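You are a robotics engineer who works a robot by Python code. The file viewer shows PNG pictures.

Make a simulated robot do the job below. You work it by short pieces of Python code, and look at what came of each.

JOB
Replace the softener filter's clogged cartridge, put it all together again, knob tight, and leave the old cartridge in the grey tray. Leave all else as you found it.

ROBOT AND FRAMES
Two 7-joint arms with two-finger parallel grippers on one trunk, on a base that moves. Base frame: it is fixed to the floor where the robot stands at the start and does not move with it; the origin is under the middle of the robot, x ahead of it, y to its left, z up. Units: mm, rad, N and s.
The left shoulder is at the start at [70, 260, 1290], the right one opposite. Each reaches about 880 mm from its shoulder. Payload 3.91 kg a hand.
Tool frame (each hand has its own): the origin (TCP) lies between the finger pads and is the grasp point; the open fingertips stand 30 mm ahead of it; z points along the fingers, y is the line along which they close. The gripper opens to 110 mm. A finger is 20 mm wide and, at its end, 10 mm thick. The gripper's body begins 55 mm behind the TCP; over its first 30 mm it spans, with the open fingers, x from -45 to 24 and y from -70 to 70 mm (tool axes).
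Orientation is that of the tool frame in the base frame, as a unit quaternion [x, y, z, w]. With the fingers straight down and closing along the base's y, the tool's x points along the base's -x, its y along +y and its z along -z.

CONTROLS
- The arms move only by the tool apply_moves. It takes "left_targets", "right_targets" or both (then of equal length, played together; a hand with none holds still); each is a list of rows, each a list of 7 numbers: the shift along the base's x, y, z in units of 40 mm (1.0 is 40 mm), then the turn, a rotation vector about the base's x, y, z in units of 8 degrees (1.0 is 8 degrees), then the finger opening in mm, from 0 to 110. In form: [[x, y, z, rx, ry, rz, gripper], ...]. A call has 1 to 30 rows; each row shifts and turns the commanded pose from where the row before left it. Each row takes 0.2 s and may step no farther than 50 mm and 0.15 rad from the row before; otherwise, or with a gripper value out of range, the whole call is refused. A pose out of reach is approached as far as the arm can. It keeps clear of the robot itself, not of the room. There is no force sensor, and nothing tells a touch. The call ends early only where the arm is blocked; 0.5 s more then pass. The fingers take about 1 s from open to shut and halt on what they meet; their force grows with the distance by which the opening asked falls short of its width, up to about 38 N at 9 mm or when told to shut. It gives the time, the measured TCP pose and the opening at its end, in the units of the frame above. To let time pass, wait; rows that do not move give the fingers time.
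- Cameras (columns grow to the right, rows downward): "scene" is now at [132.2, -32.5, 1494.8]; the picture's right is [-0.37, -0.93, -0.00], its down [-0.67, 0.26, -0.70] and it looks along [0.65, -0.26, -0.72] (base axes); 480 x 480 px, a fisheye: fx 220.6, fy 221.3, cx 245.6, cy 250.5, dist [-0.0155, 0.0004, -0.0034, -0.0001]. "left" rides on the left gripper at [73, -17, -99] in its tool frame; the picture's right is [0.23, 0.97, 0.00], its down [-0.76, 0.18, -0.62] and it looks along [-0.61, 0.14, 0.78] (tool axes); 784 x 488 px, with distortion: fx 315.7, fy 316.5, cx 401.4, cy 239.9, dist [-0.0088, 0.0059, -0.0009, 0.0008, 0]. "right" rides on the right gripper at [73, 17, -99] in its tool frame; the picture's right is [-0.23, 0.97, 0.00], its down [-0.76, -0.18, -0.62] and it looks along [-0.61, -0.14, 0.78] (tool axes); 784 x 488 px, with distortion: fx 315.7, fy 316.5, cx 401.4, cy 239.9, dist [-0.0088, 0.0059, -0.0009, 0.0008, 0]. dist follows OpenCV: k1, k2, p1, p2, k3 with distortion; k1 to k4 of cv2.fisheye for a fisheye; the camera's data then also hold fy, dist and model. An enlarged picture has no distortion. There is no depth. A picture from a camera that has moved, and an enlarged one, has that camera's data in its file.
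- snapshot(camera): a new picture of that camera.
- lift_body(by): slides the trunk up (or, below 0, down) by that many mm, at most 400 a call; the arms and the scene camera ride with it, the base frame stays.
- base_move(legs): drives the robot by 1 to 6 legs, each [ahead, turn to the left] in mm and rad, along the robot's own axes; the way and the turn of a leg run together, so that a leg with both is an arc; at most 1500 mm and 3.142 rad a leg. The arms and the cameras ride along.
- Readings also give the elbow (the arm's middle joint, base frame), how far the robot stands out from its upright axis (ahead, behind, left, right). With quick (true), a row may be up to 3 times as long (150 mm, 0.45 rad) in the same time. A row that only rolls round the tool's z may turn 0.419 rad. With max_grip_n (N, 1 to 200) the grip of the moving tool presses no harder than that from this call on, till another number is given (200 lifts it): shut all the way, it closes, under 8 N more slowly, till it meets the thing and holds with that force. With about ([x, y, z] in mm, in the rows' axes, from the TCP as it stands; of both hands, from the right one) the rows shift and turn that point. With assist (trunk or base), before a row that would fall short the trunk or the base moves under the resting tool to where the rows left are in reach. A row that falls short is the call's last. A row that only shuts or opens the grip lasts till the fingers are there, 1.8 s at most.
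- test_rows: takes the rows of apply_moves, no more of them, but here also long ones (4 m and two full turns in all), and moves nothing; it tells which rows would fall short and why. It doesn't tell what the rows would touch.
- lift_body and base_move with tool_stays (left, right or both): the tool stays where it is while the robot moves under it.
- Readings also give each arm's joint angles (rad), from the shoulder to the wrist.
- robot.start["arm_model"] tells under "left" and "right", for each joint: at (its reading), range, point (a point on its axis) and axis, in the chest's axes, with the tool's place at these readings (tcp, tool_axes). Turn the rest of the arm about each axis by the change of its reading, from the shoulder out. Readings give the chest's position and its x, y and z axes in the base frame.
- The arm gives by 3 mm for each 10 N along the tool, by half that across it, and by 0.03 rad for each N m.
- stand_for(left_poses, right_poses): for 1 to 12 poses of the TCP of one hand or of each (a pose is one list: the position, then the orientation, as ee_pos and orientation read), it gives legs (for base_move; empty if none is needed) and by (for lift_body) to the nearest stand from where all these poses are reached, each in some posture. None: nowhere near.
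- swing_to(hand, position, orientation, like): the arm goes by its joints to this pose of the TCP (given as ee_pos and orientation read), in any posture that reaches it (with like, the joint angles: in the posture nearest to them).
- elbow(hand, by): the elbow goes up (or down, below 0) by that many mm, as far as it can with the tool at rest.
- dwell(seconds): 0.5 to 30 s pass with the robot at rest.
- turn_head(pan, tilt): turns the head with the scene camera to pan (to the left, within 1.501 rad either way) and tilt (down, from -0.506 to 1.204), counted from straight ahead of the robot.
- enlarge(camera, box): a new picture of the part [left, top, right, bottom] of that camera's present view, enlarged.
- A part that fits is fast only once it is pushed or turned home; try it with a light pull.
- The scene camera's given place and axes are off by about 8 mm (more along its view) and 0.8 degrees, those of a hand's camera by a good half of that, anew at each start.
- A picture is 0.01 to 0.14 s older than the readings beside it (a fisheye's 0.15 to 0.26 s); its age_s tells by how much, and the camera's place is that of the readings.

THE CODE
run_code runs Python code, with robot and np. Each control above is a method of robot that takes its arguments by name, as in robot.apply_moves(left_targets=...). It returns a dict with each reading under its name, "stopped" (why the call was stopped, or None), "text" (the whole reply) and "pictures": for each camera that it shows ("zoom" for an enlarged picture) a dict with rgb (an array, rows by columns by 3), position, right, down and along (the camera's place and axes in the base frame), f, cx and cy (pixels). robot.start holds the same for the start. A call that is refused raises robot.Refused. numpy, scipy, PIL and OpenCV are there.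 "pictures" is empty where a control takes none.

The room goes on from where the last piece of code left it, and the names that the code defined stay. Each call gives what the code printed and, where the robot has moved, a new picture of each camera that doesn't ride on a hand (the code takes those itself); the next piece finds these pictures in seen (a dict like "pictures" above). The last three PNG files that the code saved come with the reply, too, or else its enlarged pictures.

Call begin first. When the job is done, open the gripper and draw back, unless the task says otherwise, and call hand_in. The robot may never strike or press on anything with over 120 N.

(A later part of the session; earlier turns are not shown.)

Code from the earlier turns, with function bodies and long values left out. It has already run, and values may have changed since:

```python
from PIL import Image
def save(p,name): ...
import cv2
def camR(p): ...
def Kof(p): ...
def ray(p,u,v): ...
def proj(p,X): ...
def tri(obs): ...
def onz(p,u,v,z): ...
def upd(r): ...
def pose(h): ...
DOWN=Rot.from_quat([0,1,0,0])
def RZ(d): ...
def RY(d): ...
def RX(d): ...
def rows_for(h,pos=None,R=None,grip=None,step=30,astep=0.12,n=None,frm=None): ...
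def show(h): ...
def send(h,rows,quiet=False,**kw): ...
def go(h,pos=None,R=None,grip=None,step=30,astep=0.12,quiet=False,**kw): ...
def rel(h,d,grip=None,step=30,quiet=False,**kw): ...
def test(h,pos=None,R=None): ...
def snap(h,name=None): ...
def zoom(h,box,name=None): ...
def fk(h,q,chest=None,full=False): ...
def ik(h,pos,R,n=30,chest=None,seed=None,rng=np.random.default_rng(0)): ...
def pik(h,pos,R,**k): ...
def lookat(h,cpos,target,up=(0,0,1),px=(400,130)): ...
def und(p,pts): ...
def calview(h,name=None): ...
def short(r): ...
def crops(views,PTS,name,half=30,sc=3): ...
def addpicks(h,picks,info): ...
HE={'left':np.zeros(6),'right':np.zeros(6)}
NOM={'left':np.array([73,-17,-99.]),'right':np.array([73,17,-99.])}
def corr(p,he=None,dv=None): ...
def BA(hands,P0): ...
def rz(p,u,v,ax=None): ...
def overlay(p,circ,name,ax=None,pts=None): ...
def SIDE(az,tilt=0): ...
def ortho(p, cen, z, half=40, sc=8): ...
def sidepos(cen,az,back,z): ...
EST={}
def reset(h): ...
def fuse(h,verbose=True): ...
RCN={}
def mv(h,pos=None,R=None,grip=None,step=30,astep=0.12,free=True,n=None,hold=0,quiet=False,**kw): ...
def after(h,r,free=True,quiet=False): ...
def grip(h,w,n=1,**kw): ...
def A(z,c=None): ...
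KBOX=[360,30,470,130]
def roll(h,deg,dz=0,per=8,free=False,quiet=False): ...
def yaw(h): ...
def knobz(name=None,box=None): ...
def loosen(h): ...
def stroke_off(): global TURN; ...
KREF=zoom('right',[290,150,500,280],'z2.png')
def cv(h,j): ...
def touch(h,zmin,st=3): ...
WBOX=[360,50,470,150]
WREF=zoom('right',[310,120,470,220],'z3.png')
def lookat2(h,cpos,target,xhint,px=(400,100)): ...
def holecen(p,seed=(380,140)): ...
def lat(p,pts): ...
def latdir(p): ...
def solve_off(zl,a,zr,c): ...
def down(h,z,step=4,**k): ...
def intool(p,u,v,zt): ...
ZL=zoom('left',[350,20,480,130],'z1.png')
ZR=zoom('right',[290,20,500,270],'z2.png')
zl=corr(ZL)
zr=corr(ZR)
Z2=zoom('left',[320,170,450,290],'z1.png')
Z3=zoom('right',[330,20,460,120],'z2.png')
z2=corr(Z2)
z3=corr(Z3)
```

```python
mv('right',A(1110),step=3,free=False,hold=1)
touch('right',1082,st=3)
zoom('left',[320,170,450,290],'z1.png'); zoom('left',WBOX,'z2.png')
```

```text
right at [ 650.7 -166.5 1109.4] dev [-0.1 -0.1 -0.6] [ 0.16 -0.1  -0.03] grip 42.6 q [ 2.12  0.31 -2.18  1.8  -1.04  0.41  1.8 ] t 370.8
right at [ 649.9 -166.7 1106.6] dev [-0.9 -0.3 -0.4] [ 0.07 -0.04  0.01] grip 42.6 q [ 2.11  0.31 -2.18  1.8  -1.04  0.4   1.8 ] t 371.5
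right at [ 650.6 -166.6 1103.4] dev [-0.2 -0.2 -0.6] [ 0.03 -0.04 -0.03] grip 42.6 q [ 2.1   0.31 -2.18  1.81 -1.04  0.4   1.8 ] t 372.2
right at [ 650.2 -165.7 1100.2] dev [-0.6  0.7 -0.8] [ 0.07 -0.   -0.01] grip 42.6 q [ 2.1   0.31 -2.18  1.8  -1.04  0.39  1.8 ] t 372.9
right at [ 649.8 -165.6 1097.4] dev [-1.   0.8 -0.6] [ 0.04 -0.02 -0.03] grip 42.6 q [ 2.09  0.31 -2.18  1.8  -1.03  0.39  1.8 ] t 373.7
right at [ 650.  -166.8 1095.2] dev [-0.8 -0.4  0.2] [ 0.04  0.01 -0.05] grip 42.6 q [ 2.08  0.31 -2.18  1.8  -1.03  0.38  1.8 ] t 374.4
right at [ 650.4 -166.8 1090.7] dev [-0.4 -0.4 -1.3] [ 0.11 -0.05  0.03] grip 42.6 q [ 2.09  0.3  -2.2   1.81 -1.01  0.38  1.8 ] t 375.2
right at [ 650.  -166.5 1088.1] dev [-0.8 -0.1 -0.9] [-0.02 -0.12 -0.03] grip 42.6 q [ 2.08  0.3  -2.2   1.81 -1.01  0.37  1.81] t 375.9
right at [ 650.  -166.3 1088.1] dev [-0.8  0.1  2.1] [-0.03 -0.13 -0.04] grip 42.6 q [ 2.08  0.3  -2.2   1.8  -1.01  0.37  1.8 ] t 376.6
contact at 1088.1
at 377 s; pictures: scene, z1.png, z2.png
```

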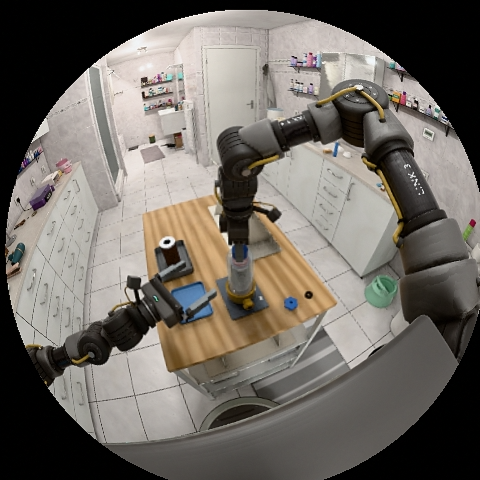

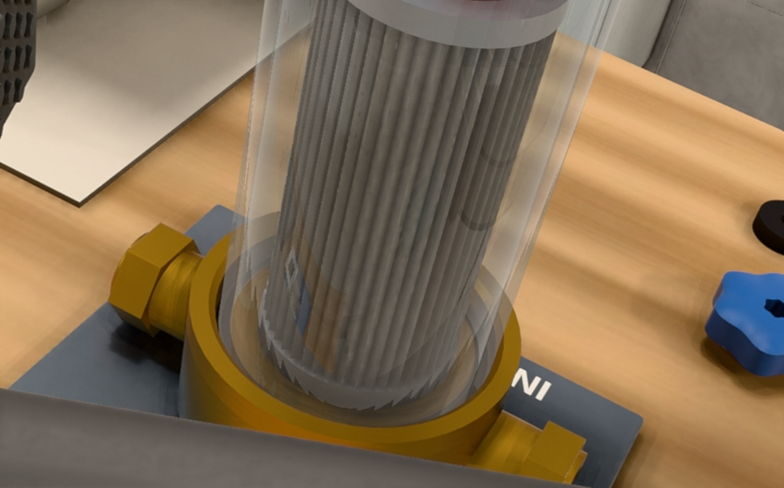

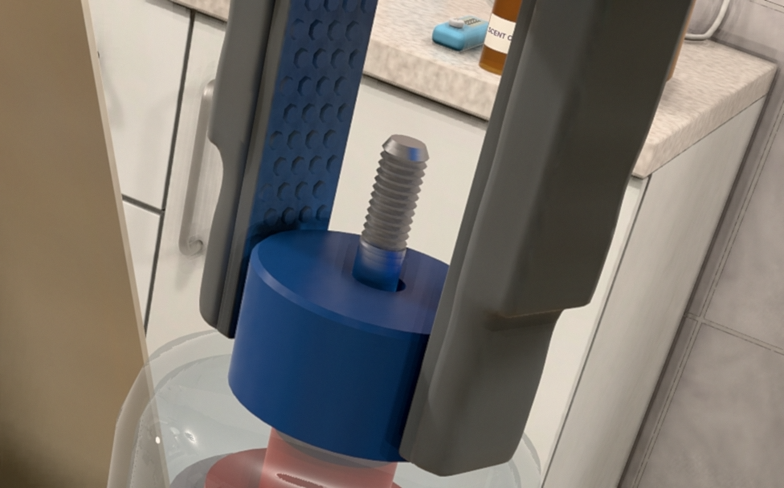

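```python
EST['right'][0][2]=1086
mv('right',EST['right'][0]+[0,0,2],free=False,hold=1)
grip('right',66); loosen('right')
mv('right',A(1125),step=12); mv('right',A(1175),step=20)
zoom('left',WBOX,'z0.png')
WP=np.array([554.2,-380.])
mv('right',A(1175,WP),RZ(70)*DOWN,grip=46); mv('right',A(950,WP)); mv('right',A(915,WP),step=12); mv('right',A(900,WP),step=5,hold=1)
ZW=zoom('right',[310,120,470,220],'z1.png')
overlay(corr(ZW),[(14,868.5),(4.7,868.5)],'o.png',ax=WP)
```

```text
right at [ 650.  -166.5 1088.1] dev [-0.8 -0.1  0.1] [-0.02 -0.13 -0.02] grip 42.6 q [ 2.08  0.3  -2.2   1.81 -1.02  0.37  1.81] t 377.1
right at [ 649.1 -165.5 1087. ] dev [-1.7  0.9 -1. ] [ 0.01 -0.11 -0.01] grip 66.0 q [ 2.08  0.3  -2.2   1.81 -1.01  0.36  1.81] t 377.9
right at [ 651.3 -168.7 1125.2] dev [ 0.5 -2.3  0.2] [ 0.02 -0.02  0.02] grip 66.0 q [ 2.14  0.31 -2.17  1.8  -1.06  0.44  1.78] t 379.3
right at [ 650.8 -167.3 1175.7] dev [ 0.  -0.9  0.7] [-0.02  0.01  0.02] grip 66.0 q [ 2.24  0.3  -2.16  1.77 -1.1   0.55  1.76] t 380.3
right at [ 553.2 -378.9 1175.6] dev [-1.   1.1  0.6] [0.03 0.11 0.26] grip 46.0 q [ 2.45  0.89 -2.28  2.13 -1.32  0.44  1.44] t 382.6
right at [ 552.2 -379.6  951.5] dev [-2.   0.4  1.5] [-0.03  0.07  0.17] grip 46.0 q [ 1.74  0.96 -2.14  2.04 -1.14 -0.1   1.38] t 384.8
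right at [ 554.1 -380.   915.6] dev [-0.1 -0.   0.6] [0.02 0.09 0.11] grip 46.0 q [ 1.64  0.94 -2.14  1.98 -1.08 -0.16  1.34] t 385.8
right at [ 555.4 -378.4  900.1] dev [1.2 1.6 0.1] [0.02 0.04 0.09] grip 46.0 q [ 1.6   0.92 -2.14  1.95 -1.05 -0.18  1.32] t 387.0
at 387 s; pictures: scene, z0.png, z1.png, o.png
```

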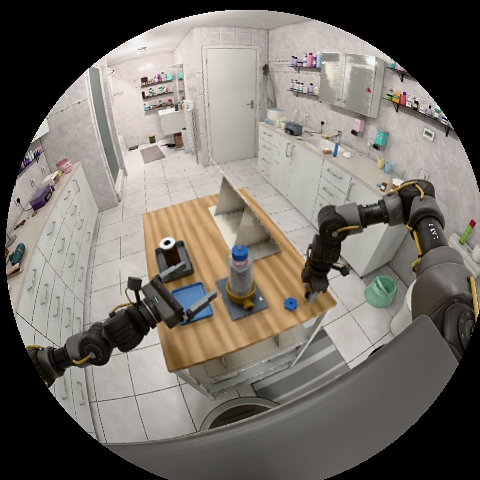

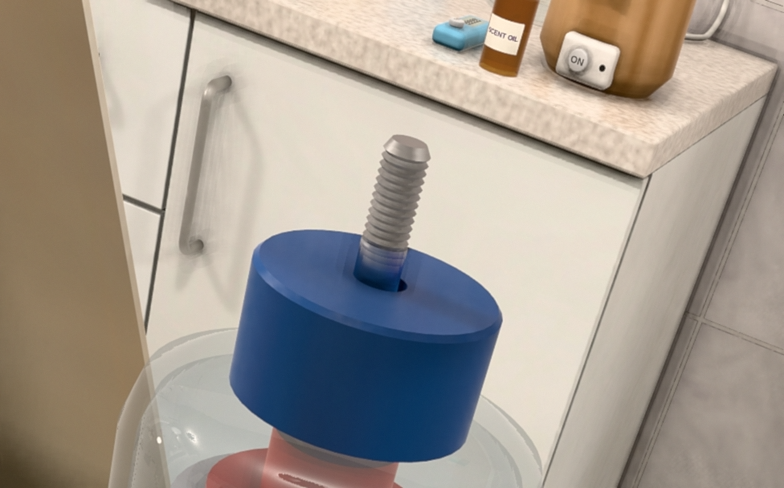

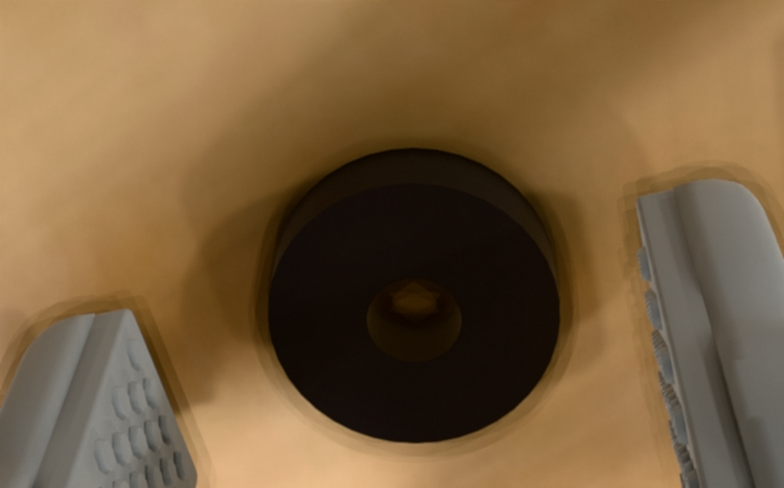

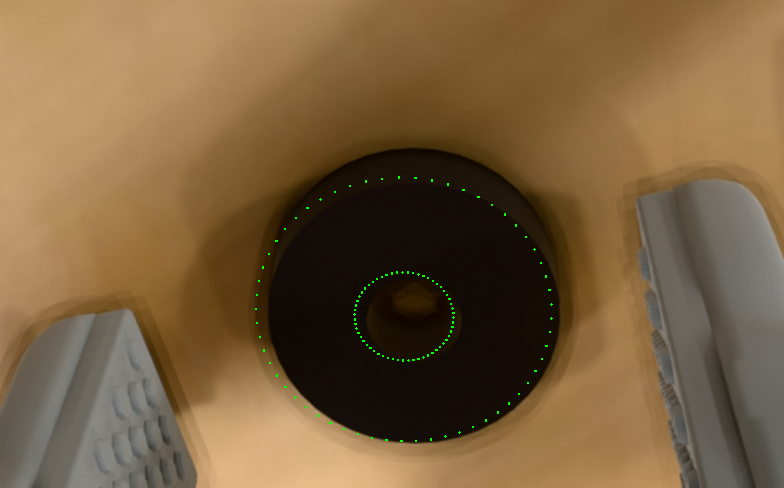

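```python
ref=intool(WREF,402,383,21.8); now=intool(ZW,414,320,31.6); print(ref,now)
d=EST['right'][1].apply([now[0]-ref[0],now[1]-ref[1],0]); print(d)
e=EST['right'][0]
mv('right',[e[0]+d[0],e[1]+d[1],894],step=3,free=False,hold=1); down('right',890.8,2)
zoom('right',[310,120,470,220],'z0.png')
grip('right',0,max_grip_n=22)
down('right',915,6)
WREF2=zoom('right',[310,120,470,220],'z1.png')
```

```text
[ 0.66  0.3  21.8 ] [ 1.45  1.47 31.6 ]
[-1.36849196 -0.34673497  0.00214745]
right at [ 553.5 -380.6  894.5] dev [ 0.3 -0.7  0.5] [0.04 0.02 0.07] grip 46.0 q [ 1.59  0.92 -2.15  1.94 -1.04 -0.18  1.31] t 388.0
right at [ 554.8 -380.   890.5] dev [ 1.6 -0.1 -0.3] [0.01 0.   0.06] grip 46.0 q [ 1.58  0.92 -2.15  1.94 -1.03 -0.19  1.3 ] t 388.6
right at [ 554.4 -379.7  890. ] dev [ 1.2  0.1 -0.8] [0.02 0.01 0.07] grip 27.0 q [ 1.58  0.92 -2.15  1.94 -1.03 -0.19  1.3 ] t 390.5
right at [ 553.3 -379.8  915.4] dev [0.1 0.  0.4] [-0.02 -0.02  0.01] grip 27.0 q [ 1.63  0.94 -2.13  1.98 -1.09 -0.16  1.33] t 391.9
at 392 s; pictures: scene, z0.png, z1.png
```

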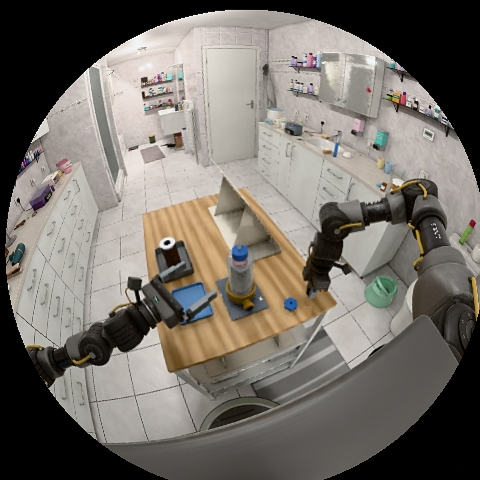

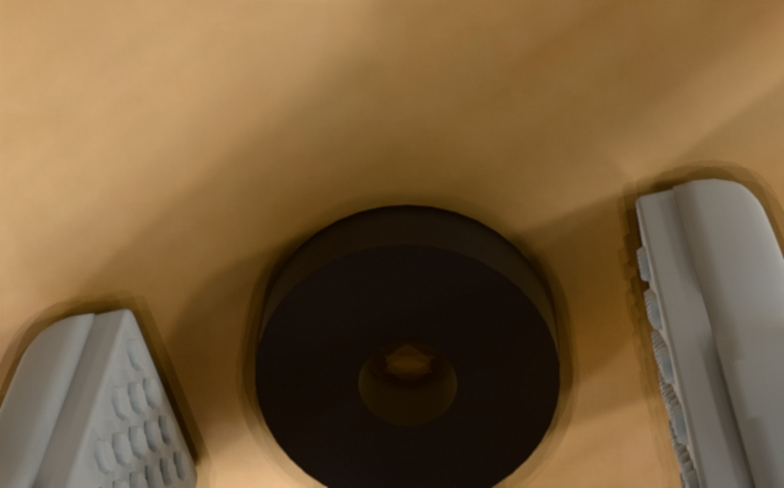

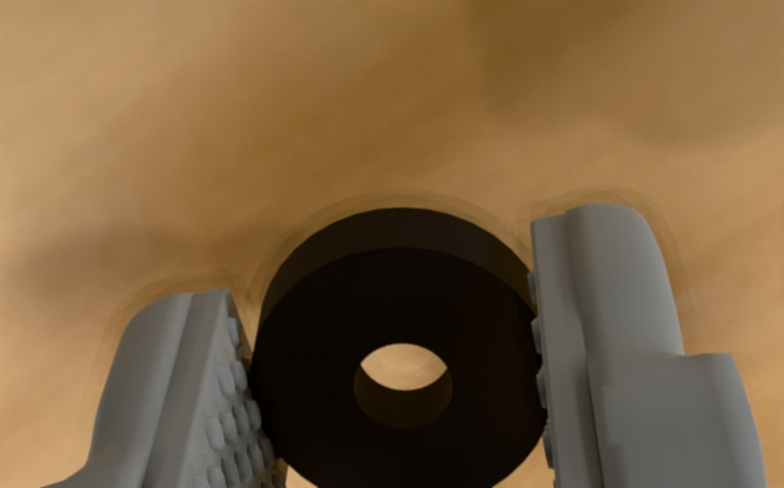

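```python
mv('right',A(1175,WP)); mv('right',A(1175)); mv('right',A(1150),step=8); mv('right',A(1136),step=4,hold=1)
ZL=zoom('left',KBOX,'z1.png'); ZR=zoom('right',[310,120,470,220],'z2.png')
```

```text
right at [ 553.3 -381.7 1174.2] dev [-0.9 -1.7 -0.8] [0.   0.05 0.02] grip 27.0 q [ 2.42  0.91 -2.24  2.13 -1.35  0.44  1.44] t 394.3
right at [ 653.3 -165.5 1174.6] dev [ 2.5  0.9 -0.4] [0.04 0.02 0.1 ] grip 27.0 q [ 2.19  0.32 -2.08  1.75 -1.18  0.53  1.72] t 396.9
right at [ 652.6 -166.8 1149.5] dev [ 1.8 -0.4 -0.5] [0.   0.01 0.01] grip 27.0 q [ 2.14  0.33 -2.08  1.77 -1.16  0.47  1.74] t 398.0
right at [ 650.6 -165.7 1136.1] dev [-0.2  0.7  0.1] [ 0.07  0.01 -0.01] grip 26.8 q [ 2.12  0.33 -2.08  1.78 -1.15  0.44  1.75] t 399.3
at 399 s; pictures: scene, z1.png, z2.png
```

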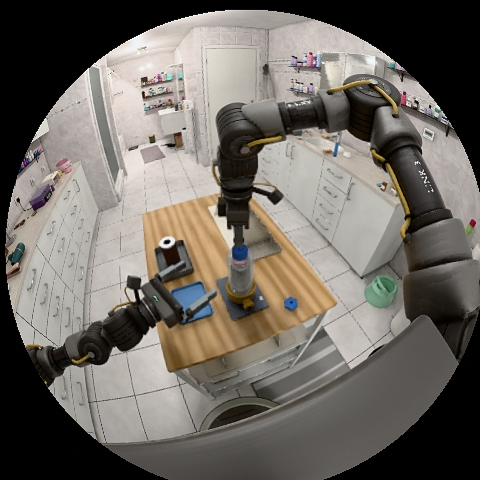

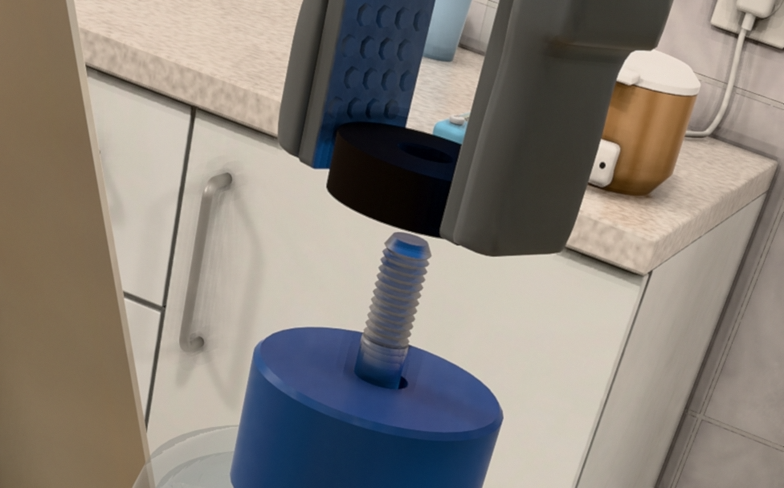

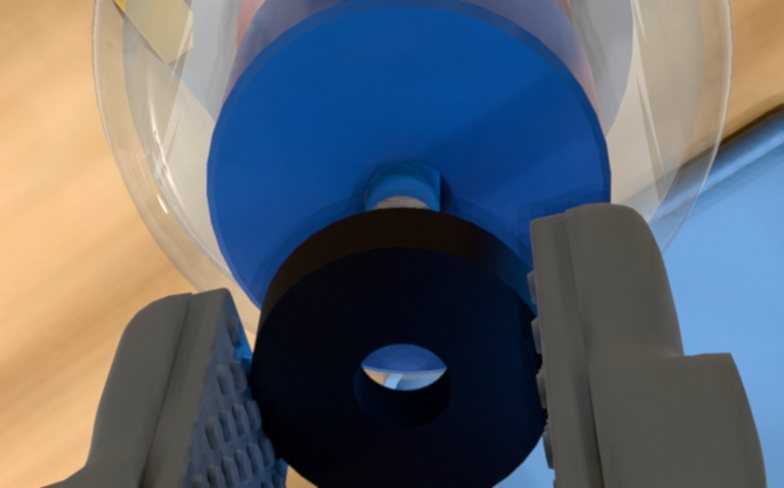

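```python
zl=corr(ZL); zr=corr(ZR)
a=rz(zl,428,153); b=lat(zl,[(385,249),(431,254)]); c=rz(zr,403,386); d=lat(zr,[(366,203),(440,203)])
print(a,b,c,d); off=solve_off(zl,a[0]-b[0],zr,c[0]-d[0]); print(off)
e=EST['right'][0]
mv('right',[e[0]-off[0],e[1]-off[1],1133],step=3,free=False,hold=1)
down('right',1127,3); down('right',1120,3); down('right',1113,3)
zoom('left',KBOX,'z0.png')
touch('right',1105,st=2)
zoom('left',KBOX,'z1.png')
```

```text
(1.2, 1112.5) (np.float64(0.55), np.float64(1098.1)) (0.9, 1114.8) (np.float64(0.25), np.float64(1076.9))
[0.19034492 1.35180374]
right at [ 651.4 -167.5 1133.3] dev [0.9 0.  0.3] [0.02 0.01 0.  ] grip 26.8 q [ 2.11  0.34 -2.08  1.78 -1.15  0.43  1.75] t 400.3
right at [ 651.6 -166.6 1127.3] dev [1.  1.  0.3] [ 0.01  0.03 -0.  ] grip 26.8 q [ 2.1   0.34 -2.09  1.79 -1.14  0.42  1.75] t 401.0
right at [ 649.6 -167.  1119.5] dev [-0.9  0.5 -0.5] [-0.01  0.02  0.01] grip 26.8 q [ 2.09  0.34 -2.09  1.79 -1.14  0.4   1.76] t 402.3
right at [ 649.8 -166.7 1114.6] dev [-0.7  0.9  1.6] [-0.02 -0.01 -0.02] grip 26.8 q [ 2.08  0.34 -2.09  1.8  -1.14  0.39  1.76] t 403.2
right at [ 650.4 -168.1 1111.5] dev [-0.1 -0.6  0.5] [-0.01  0.03  0.01] grip 26.8 q [ 2.07  0.34 -2.09  1.79 -1.13  0.38  1.76] t 403.9
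right at [ 650.7 -168.2 1109.4] dev [ 0.2 -0.7  0.4] [-0.04  0.02 -0.04] grip 26.8 q [ 2.06  0.34 -2.09  1.79 -1.13  0.38  1.76] t 404.6
right at [ 650.8 -167.1 1108.3] dev [0.3 0.5 1.3] [-0.07 -0.06 -0.07] grip 26.8 q [ 2.06  0.34 -2.09  1.8  -1.13  0.38  1.76] t 405.3
right at [ 650.9 -167.1 1108.3] dev [0.3 0.5 3.3] [-0.07 -0.04 -0.07] grip 26.8 q [ 2.06  0.34 -2.09  1.79 -1.13  0.38  1.76] t 406.0
contact at 1108.3
at 406 s; pictures: scene, z0.png, z1.png
```

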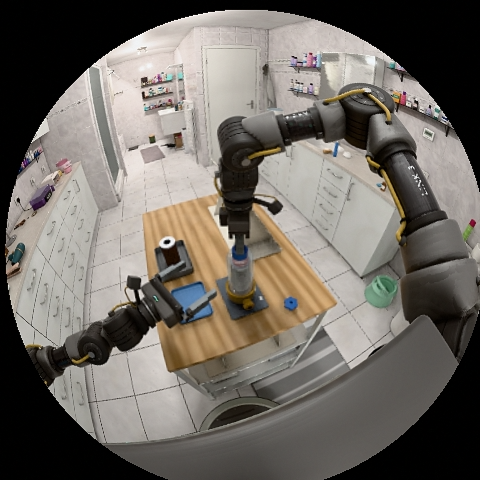

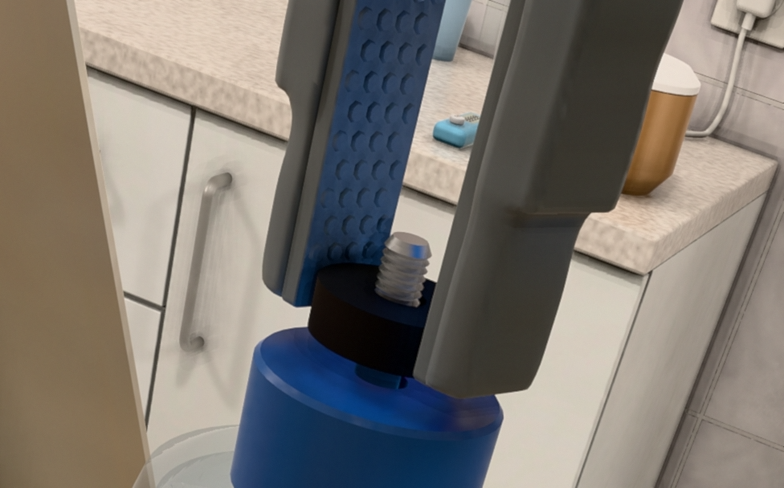

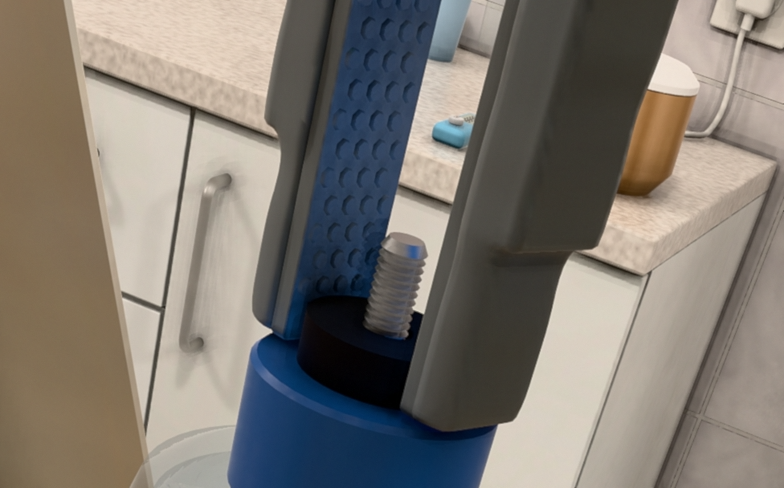

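```python
EST['right'][0][2]=1105
mv('right',EST['right'][0]+[0,0,3.6],free=False,hold=1)
grip('right',48); loosen('right')
mv('right',A(1140),step=10); mv('right',A(1180),step=20)
zoom('left',KBOX,'z0.png')
KP=np.array([545,-300.])
mv('right',A(1180,KP),RZ(35)*DOWN,grip=70); mv('right',A(960,KP)); mv('right',A(930,KP),step=10,hold=1)
ZK=zoom('right',[290,100,500,230],'z1.png')
overlay(corr(ZK),[(23.5,884)],'o.png',ax=KP,pts=[A(884,KP)])
```

```text
right at [ 651.  -167.2 1108.2] dev [ 0.4  0.3 -0.4] [ 0.    0.02 -0.01] grip 26.8 q [ 2.06  0.34 -2.09  1.8  -1.13  0.38  1.76] t 406.5
right at [ 651.1 -167.4 1108. ] dev [ 0.6  0.1 -0.6] [ 0.01  0.02 -0.02] grip 47.8 q [ 2.06  0.34 -2.09  1.8  -1.13  0.38  1.76] t 407.3
right at [ 650.3 -166.3 1140.2] dev [-0.5  0.1  0.2] [ 0.07 -0.06  0.09] grip 47.8 q [ 2.13  0.33 -2.09  1.78 -1.15  0.45  1.75] t 408.7
right at [ 649.2 -165.9 1181.3] dev [-1.6  0.5  1.3] [ 0.   -0.08  0.05] grip 47.8 q [ 2.2   0.33 -2.06  1.76 -1.2   0.53  1.72] t 409.6
right at [ 545.2 -297.2 1178.9] dev [ 0.2  2.8 -1.1] [ 0.01 -0.01 -0.13] grip 69.8 q [ 2.34  0.76 -2.07  2.23 -1.29  0.46  2.36] t 411.5
right at [ 544.7 -300.6  961.6] dev [-0.3 -0.6  1.6] [-0.01  0.06  0.01] grip 69.8 q [ 1.78  0.75 -2.16  2.16 -1.11 -0.12  2.3 ] t 413.7
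right at [ 544.9 -300.9  930.7] dev [-0.1 -0.9  0.7] [-0.02  0.03  0.03] grip 69.8 q [ 1.7   0.74 -2.17  2.11 -1.08 -0.18  2.26] t 414.8
at 415 s; pictures: scene, z0.png, z1.png, o.png
```

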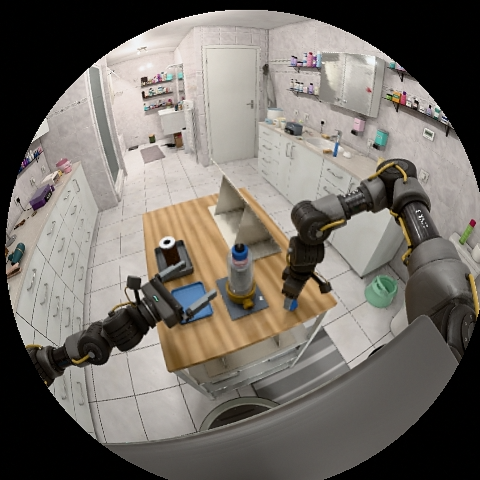

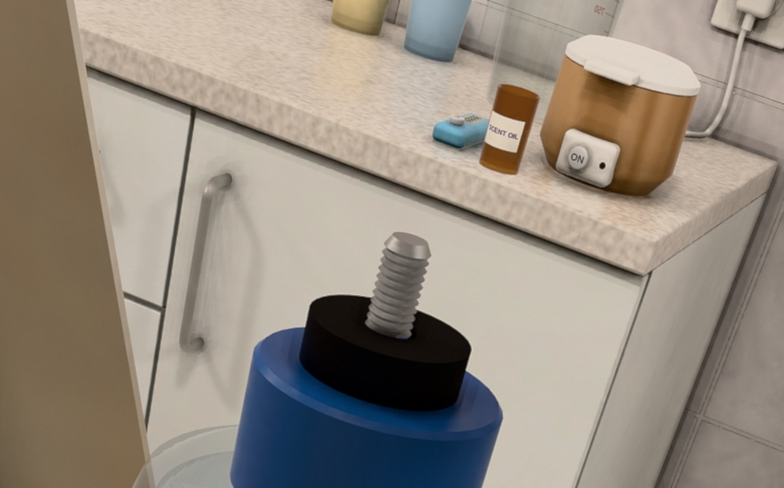

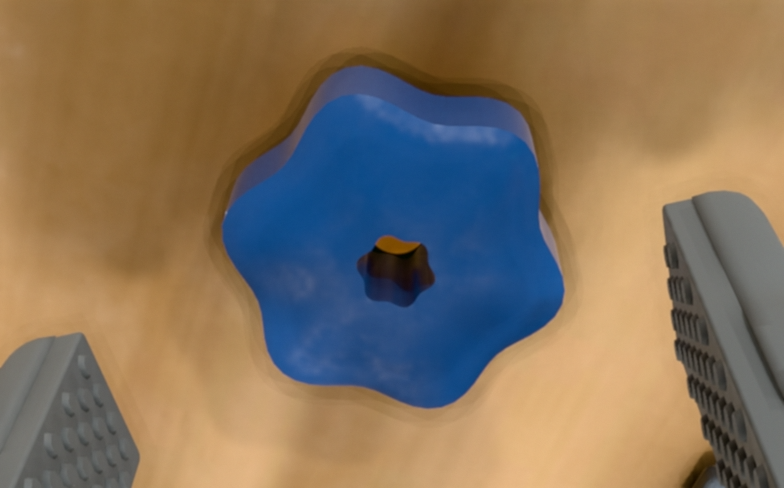

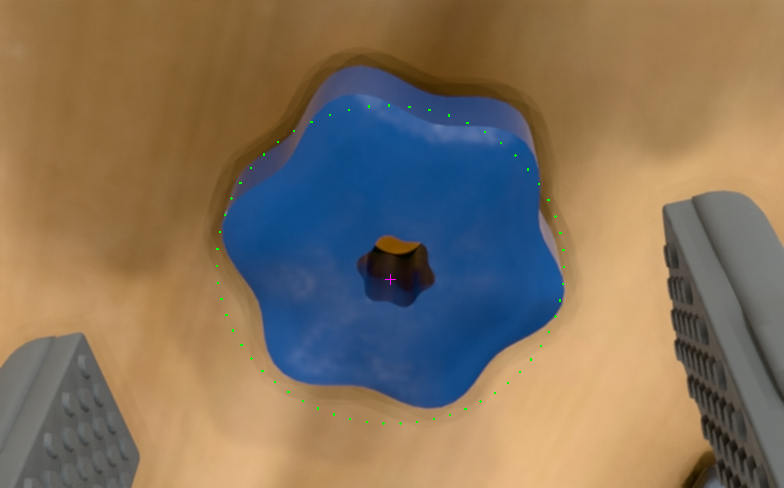

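```python
z_hi=fuse('right')[0][2]; e_hi=EST['right'][0].copy()
mv('right',A(910,KP),step=7,free=False); mv('right',A(897,KP),step=4,hold=1,free=False)
ZK2=zoom('right',[290,150,500,280],'z1.png')
for zt in (10,12,14,16): print(zt,'KREF',intool(KREF,377,212,zt),'hi',intool(ZK,396,271,zt+e_hi[2]-897))
```

```text
right at [ 546.1 -299.4  910.2] dev [1.1 0.6 0.2] [ 0.03 -0.03 -0.12] grip 69.8 q [ 1.64  0.73 -2.18  2.07 -1.05 -0.21  2.23] t 415.9
right at [ 545.2 -300.7  897.8] dev [ 0.2 -0.7  0.8] [ 0.02 -0.02 -0.09] grip 69.8 q [ 1.61  0.73 -2.18  2.05 -1.03 -0.23  2.21] t 417.1
10 KREF [ 3.96  0.95 10.  ] hi [ 2.3   2.29 43.2 ]
12 KREF [ 2.74  0.59 12.  ] hi [ 1.34  2.03 45.2 ]
14 KREF [ 1.52  0.22 14.  ] hi [ 0.38  1.77 47.2 ]
16 KREF [ 0.3  -0.14 16.  ] hi [-0.58  1.51 49.2 ]
at 417 s; pictures: scene, z1.png
```

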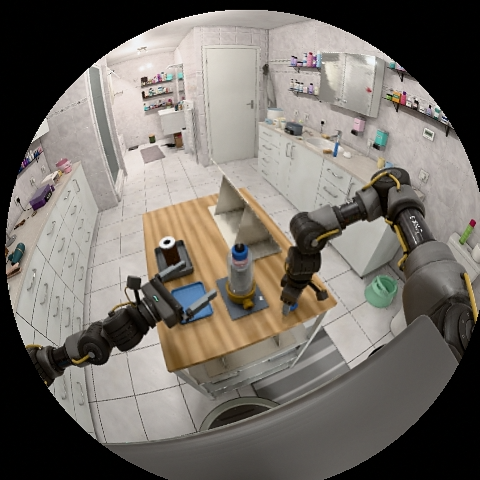

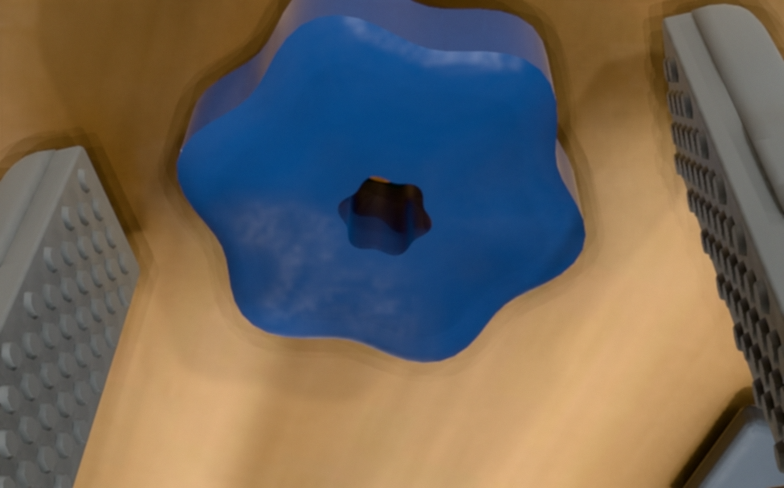

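```python
now=intool(ZK2,385,216,14.3); print(now)
d=EST['right'][1].apply([now[0]-0.6,now[1]-0.3,0])
mv('right',EST['right'][0]+d+[0,0,-2.3],free=False,hold=1)
grip('right',0,max_grip_n=200); KG=fuse('right')[0]
down('right',920,6)
KREF2=zoom('right',[290,150,500,280],'z0.png')
mv('right',A(1185,KP)); mv('right',A(1185))
roll('right',290,per=15,free=True)
mv('right',A(1160),RZ(325)*DOWN,step=8); mv('right',A(1143),step=5,hold=1)
ZL=zoom('left',[360,20,470,120],'z1.png'); ZR=zoom('right',[290,100,500,280],'z2.png')
```

```text
[ 0.61  0.92 14.3 ]
right at [ 544.1 -300.   896.4] dev [-0.5 -0.5  1.7] [ 0.01 -0.07 -0.09] grip 69.8 q [ 1.61  0.73 -2.18  2.05 -1.03 -0.23  2.21] t 417.6
right at [ 544.5 -300.1  896.1] dev [-0.2 -0.6  1.4] [ 0.02 -0.05 -0.09] grip 44.8 q [ 1.6   0.73 -2.18  2.05 -1.03 -0.23  2.21] t 418.7
right at [ 545.4 -299.3  920. ] dev [ 0.7  0.2 -0. ] [ 0.01 -0.02 -0.11] grip 44.8 q [ 1.67  0.74 -2.18  2.09 -1.06 -0.19  2.25] t 420.3
right at [ 542.5 -302.2 1185.4] dev [-2.5 -2.2  0.4] [-0.   -0.02 -0.09] grip 44.8 q [ 2.37  0.76 -2.1   2.23 -1.28  0.48  2.35] t 422.7
right at [ 651.1 -167.1 1184. ] dev [ 0.3 -0.7 -1. ] [ 0.11 -0.03 -0.11] grip 44.8 q [ 2.19  0.33 -2.05  1.74 -1.22  0.53  2.32] t 424.6
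right at [ 650.5 -166.8 1185.3] dev [-0.4 -0.1  0.6] [-0.05  0.23 -0.23] grip 44.8 q [ 2.31  0.27 -2.26  1.77 -0.99  0.61 -2.66] t 429.2
right at [ 652.4 -167.  1160.3] dev [ 1.6 -0.6  0.3] [-0.07  0.23 -0.29] grip 44.8 q [ 2.26  0.27 -2.26  1.78 -0.97  0.55 -2.65] t 430.5
right at [ 651.2 -165.1 1143.3] dev [0.4 1.3 0.3] [0.   0.13 0.39] grip 44.8 q [ 2.23  0.27 -2.27  1.8  -0.96  0.52 -2.64] t 431.6
at 432 s; pictures: scene, z0.png, z1.png, z2.png
```

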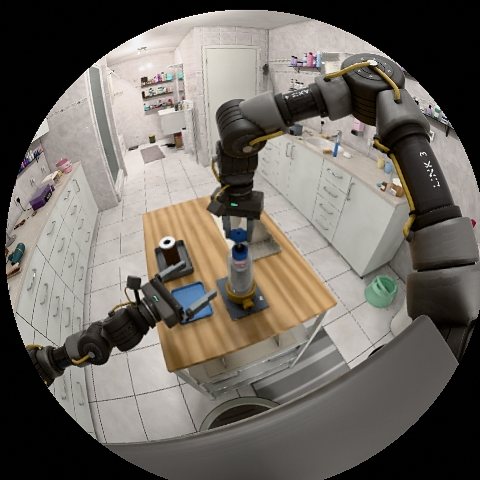

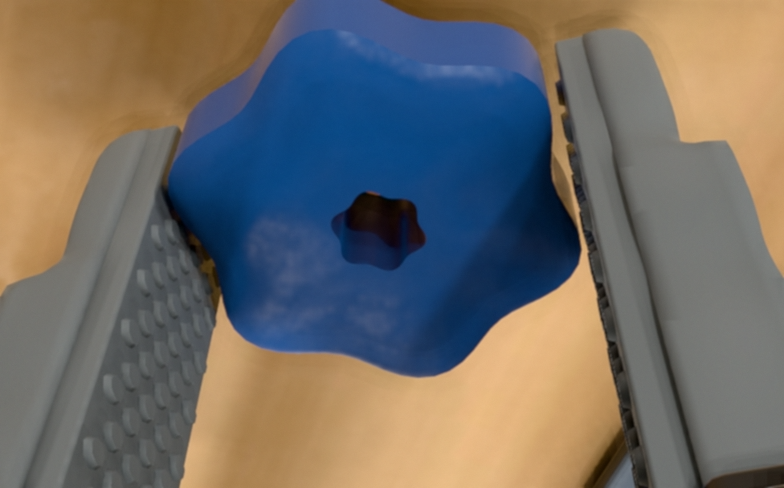

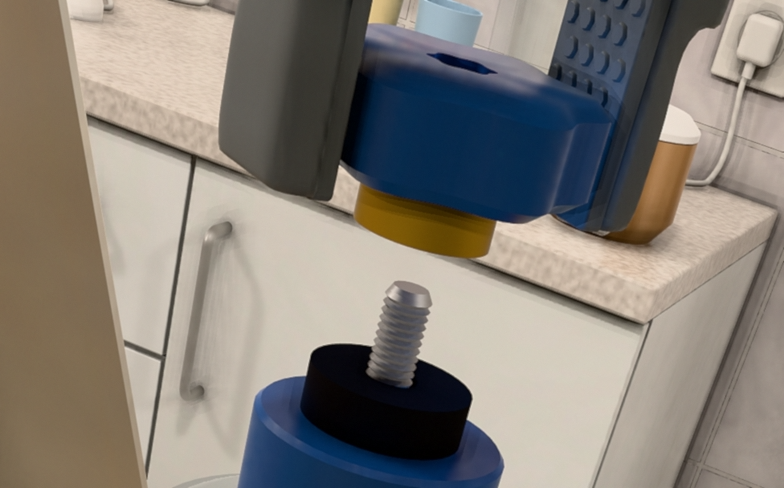

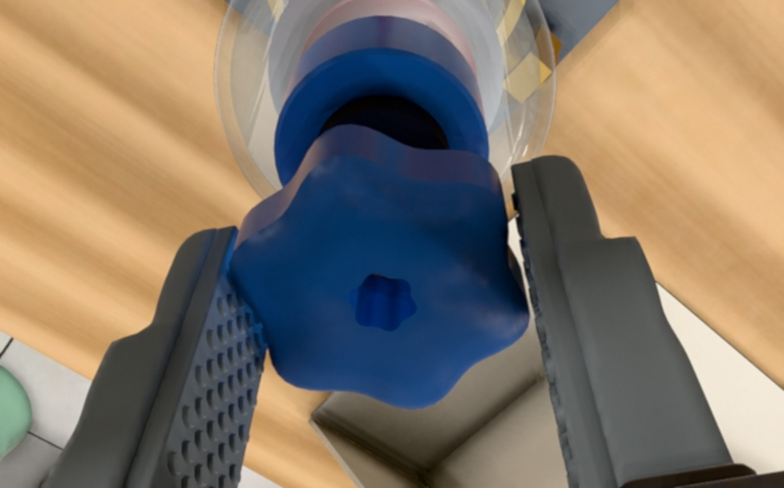

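```python
zl=corr(ZL); zr=corr(ZR)
a=lat(zl,[(355,217),(490,248)]); b=lat(zl,[(386,297),(432,302)]); print('hub',a,'rod',b,'hole',rz(zl,462,63))
print('knob in tool',intool(KREF2,378,230,13.2))
zt=fuse('right')[0][2]-1078
print('collar sides',intool(ZR,275,150,zt),intool(ZR,488,150,zt),'front',intool(ZR,383,49,zt))
print('right lat: knob',rz(zr,382,301),'collar',lat(zr,[(275,150),(488,145)]))
```

```text
hub (np.float64(0.05), np.float64(1108.3)) rod (np.float64(-0.4), np.float64(1098.4)) hole (0.4, 1131.2)
knob in tool [-0.35 -0.12 13.2 ]
collar sides [  7.11 -21.68  65.27] [-2.81 20.12 65.27] front [21.39  4.46 65.27]
right lat: knob (1.3, 1129.3) collar (np.float64(0.3), np.float64(1084.8))
at 432 s; pictures: none, as the robot has not moved
```

```python
off=solve_off(zl,0.45,zr,0.7); print(off)
e=EST['right'][0]
mv('right',[e[0]-off[0],e[1]-off[1],1139],step=2,free=False,hold=1)
touch('right',1122,st=2)
zoom('left',KBOX,'z1.png'); zoom('right',[290,150,500,280],'z2.png')
```

```text
[0.10056001 1.01413023]
right at [ 650.9 -166.4 1139.3] dev [0.1 0.6 0.3] [-0.07  0.06  0.19] grip 44.8 q [ 2.22  0.27 -2.27  1.8  -0.95  0.5  -2.64] t 432.5
right at [ 650.5 -167.7 1137.1] dev [-0.3 -0.7  0.1] [-0.1   0.06  0.25] grip 44.8 q [ 2.22  0.27 -2.27  1.8  -0.95  0.5  -2.64] t 433.2
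right at [ 651.2 -166.8 1134.9] dev [ 0.4  0.2 -0.1] [-0.08  0.14  0.23] grip 44.8 q [ 2.22  0.27 -2.27  1.8  -0.95  0.5  -2.64] t 433.9
right at [ 651.4 -166.9 1132.1] dev [ 0.5  0.2 -0.9] [-0.01  0.12  0.25] grip 44.8 q [ 2.21  0.27 -2.27  1.81 -0.95  0.49 -2.64] t 434.7
right at [ 650.6 -167.5 1130. ] dev [-0.3 -0.5 -1. ] [-0.04  0.09  0.2 ] grip 44.8 q [ 2.21  0.27 -2.27  1.81 -0.95  0.48 -2.64] t 435.3
right at [ 650.5 -166.9 1128. ] dev [-0.3  0.2 -1. ] [-0.04  0.18  0.19] grip 44.8 q [ 2.2   0.27 -2.27  1.81 -0.95  0.48 -2.64] t 436.0
right at [ 650.6 -166.1 1126.1] dev [-0.2  1.  -0.9] [0.   0.13 0.21] grip 44.8 q [ 2.2   0.27 -2.27  1.81 -0.94  0.48 -2.64] t 436.8
right at [ 650.3 -165.8 1125.5] dev [-0.6  1.2  0.5] [0.02 0.06 0.23] grip 44.8 q [ 2.2   0.27 -2.27  1.81 -0.94  0.48 -2.64] t 437.5
right at [ 650.3 -165.9 1125.5] dev [-0.6  1.1  2.5] [-0.06 -0.01  0.23] grip 44.8 q [ 2.2   0.27 -2.27  1.81 -0.94  0.48 -2.64] t 438.2
contact at 1125.5
at 438 s; pictures: scene, z1.png, z2.png
```

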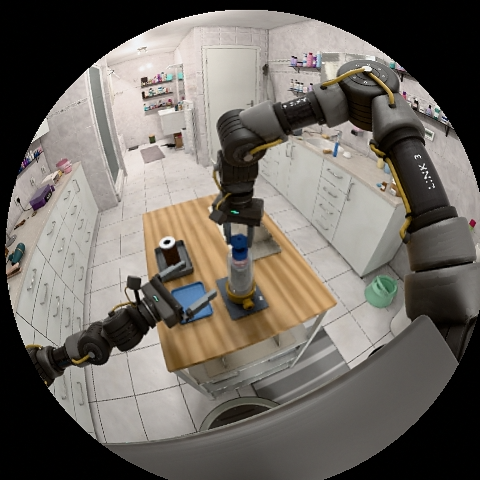

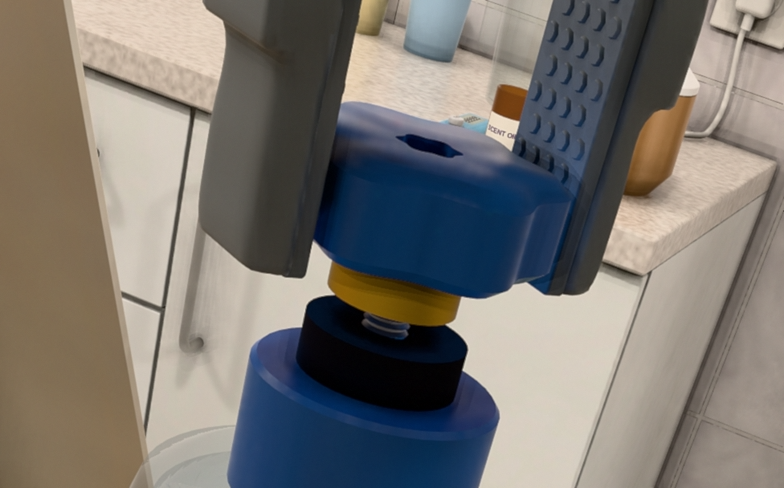

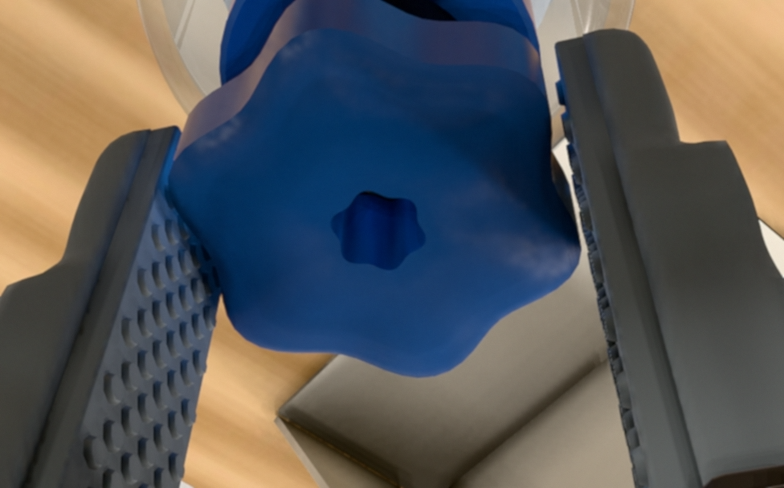

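```python
EST['right'][0][2]=1123
print(knobz())
roll('right',-180,dz=-0.2,per=8); print(knobz('z0.png'))
roll('right',-120,dz=-0.3,per=8); TIN=300
print(knobz()); zoom('left',KBOX,'z1.png'); zoom('right',[290,150,500,280],'z2.png')
```

```text
(array([426.4, 144.8]), 458)
right at [ 650.8 -167.4 1125.3] dev [ 0.  -0.4  2.5] [-0.02 -0.25  0.26] grip 44.8 q [ 2.04  0.36 -1.98  1.78 -1.25  0.37  0.42] t 443.2
(array([426.5, 149.6]), 480)
right at [ 650.6 -166.6 1124.7] dev [-0.2  0.4  2.2] [-0.1   0.09  0.12] grip 44.8 q [ 2.03  0.36 -1.98  1.77 -1.26  0.38  2.52] t 446.6
(array([353.5, 198.6]), 95)
at 447 s; pictures: scene, z0.png, z1.png, z2.png
```

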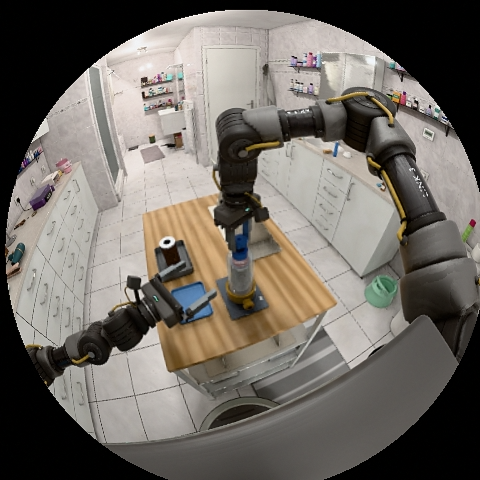

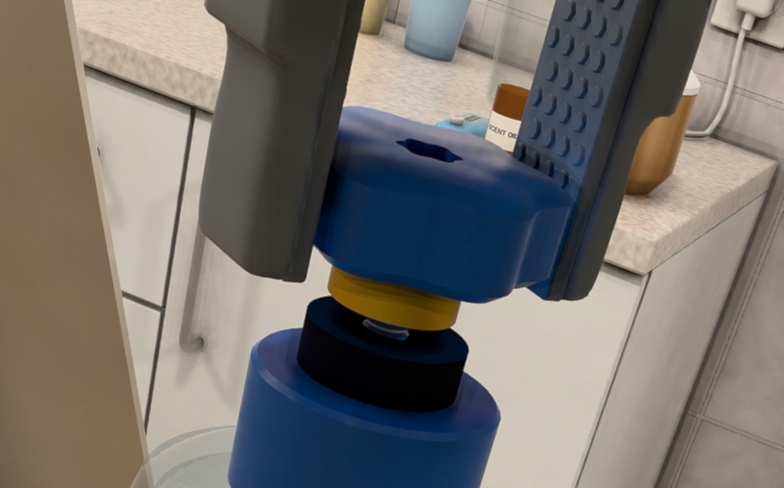

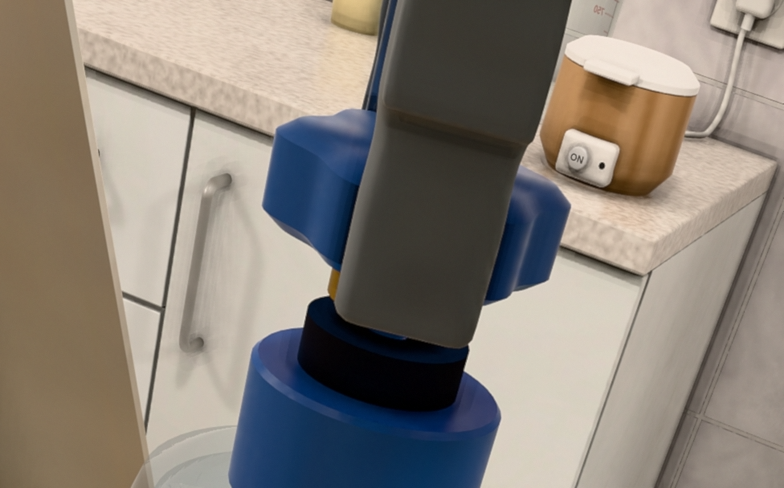

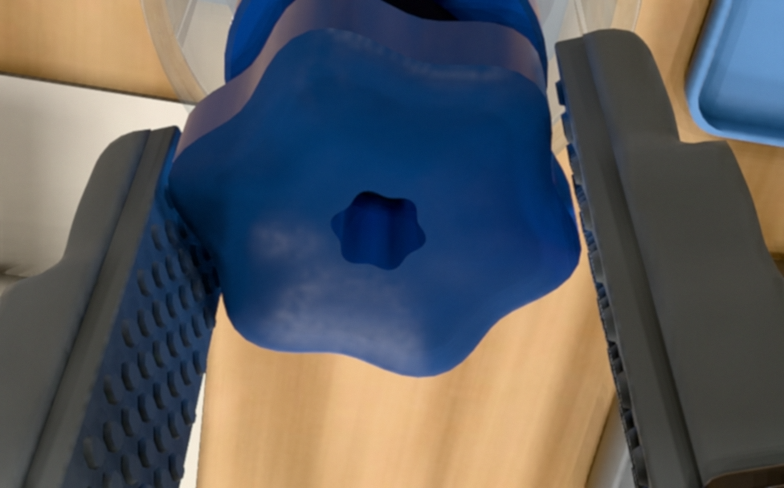

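```python
def knobang(name=None):
    z=zoom('right',[290,150,500,280],name); return z
def lobe_angle(z,zt=12.0):
    # angle of the lobes in the tool frame (mod 60), from the far half of the outline
    im=z['rgb'].astype(int); blue=((im[...,2]>im[...,0]+25)&(im[...,2]>im[...,1]+8)).astype(np.float32)
    Rc=cv2.Rodrigues(HE['right'][3:].copy())[0]@RCN['right']; o=NOM['right']+HE['right'][:3]
    return blue,Rc,o
def stroke_on(deg=300,dz=-1.1):
    global TIN
    grip('right',66); loosen('right')
    roll('right',300,per=15,free=True,quiet=True)
    z=1125.0-TIN/360*1.3
    mv('right',A(z),RZ(325)*DOWN,hold=1)
    print('turned',TIN,'knob',knobz())
    grip('right',0)
    a=knobang()
    roll('right',-deg,dz=dz,per=10); TIN+=deg
    b=knobang()
    return a,b
for i in range(3):
    a,b=stroke_on()
Image.fromarray(np.hstack([a['rgb'][:,130:650],b['rgb'][:,130:650]])).save('o.png'); zoom('left',KBOX,'z1.png')
```

```text
right at [ 650.4 -167.9 1121.9] dev [-0.5 -0.9 -0.6] [-0.16  0.06 -0.  ] grip 65.6 q [ 2.03  0.36 -1.98  1.78 -1.25  0.37  2.52] t 447.2
right at [ 651.3 -166.6 1124. ] dev [ 0.5 -0.2  0.1] [-0.1  -0.06 -0.21] grip 65.6 q [ 2.19  0.28 -2.26  1.81 -0.96  0.46 -2.63] t 452.3
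turned 300 knob (array([428.6, 151.8]), 467)
right at [ 651.5 -166.6 1124. ] dev [ 0.5 -0.2  0. ] [-0.07 -0.03 -0.15] grip 44.7 q [ 2.19  0.28 -2.26  1.81 -0.96  0.46 -2.63] t 453.5
right at [ 650.5 -167.  1123. ] dev [-0.4 -0.5  0.2] [-0.03  0.03 -0.32] grip 44.7 q [ 2.05  0.35 -2.01  1.78 -1.22  0.39  2.54] t 459.9
right at [ 651.3 -165.2 1125.6] dev [0.4 1.3 2.8] [-0.01  0.05 -0.34] grip 65.9 q [ 2.06  0.35 -2.01  1.78 -1.22  0.39  2.53] t 460.9
right at [ 650.5 -166.8 1122.5] dev [-0.3 -0.4 -0.3] [-0.02  0.02 -0.25] grip 65.9 q [ 2.18  0.29 -2.25  1.81 -0.97  0.46 -2.64] t 466.1
turned 600 knob (array([427.4, 158.8]), 492)
right at [ 651.  -166.3 1122.8] dev [0.2 0.3 0. ] [ 0.   -0.17 -0.23] grip 44.7 q [ 2.18  0.29 -2.25  1.81 -0.97  0.45 -2.64] t 467.2
right at [ 651.4 -166.  1121. ] dev [ 0.7  0.6 -0.6] [ 0.17 -0.09 -0.03] grip 44.7 q [ 2.04  0.36 -2.    1.78 -1.23  0.38  2.53] t 473.7
right at [ 650.  -166.9 1122.6] dev [-0.7 -0.3  1. ] [ 0.16 -0.03 -0.2 ] grip 65.6 q [ 2.04  0.36 -2.    1.78 -1.23  0.38  2.53] t 474.5
right at [ 651.2 -167.7 1122.6] dev [ 0.4 -1.3  0.8] [-0.04  0.05  0.01] grip 65.6 q [ 2.17  0.29 -2.24  1.81 -0.98  0.46 -2.65] t 480.0
turned 900 knob (array([424.1, 166.6]), 512)
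right at [ 651.9 -167.  1122.7] dev [ 1.  -0.2  0.7] [0.09 0.05 0.11] grip 44.5 q [ 2.17  0.29 -2.24  1.8  -0.98  0.46 -2.65] t 481.4
right at [ 651.9 -167.1 1122.1] dev [ 1.  -0.3  1.2] [ 0.06  0.01 -0.01] grip 44.5 q [ 2.04  0.36 -1.99  1.78 -1.24  0.38  2.52] t 487.8
at 488 s; pictures: scene, o.png, z1.png
```

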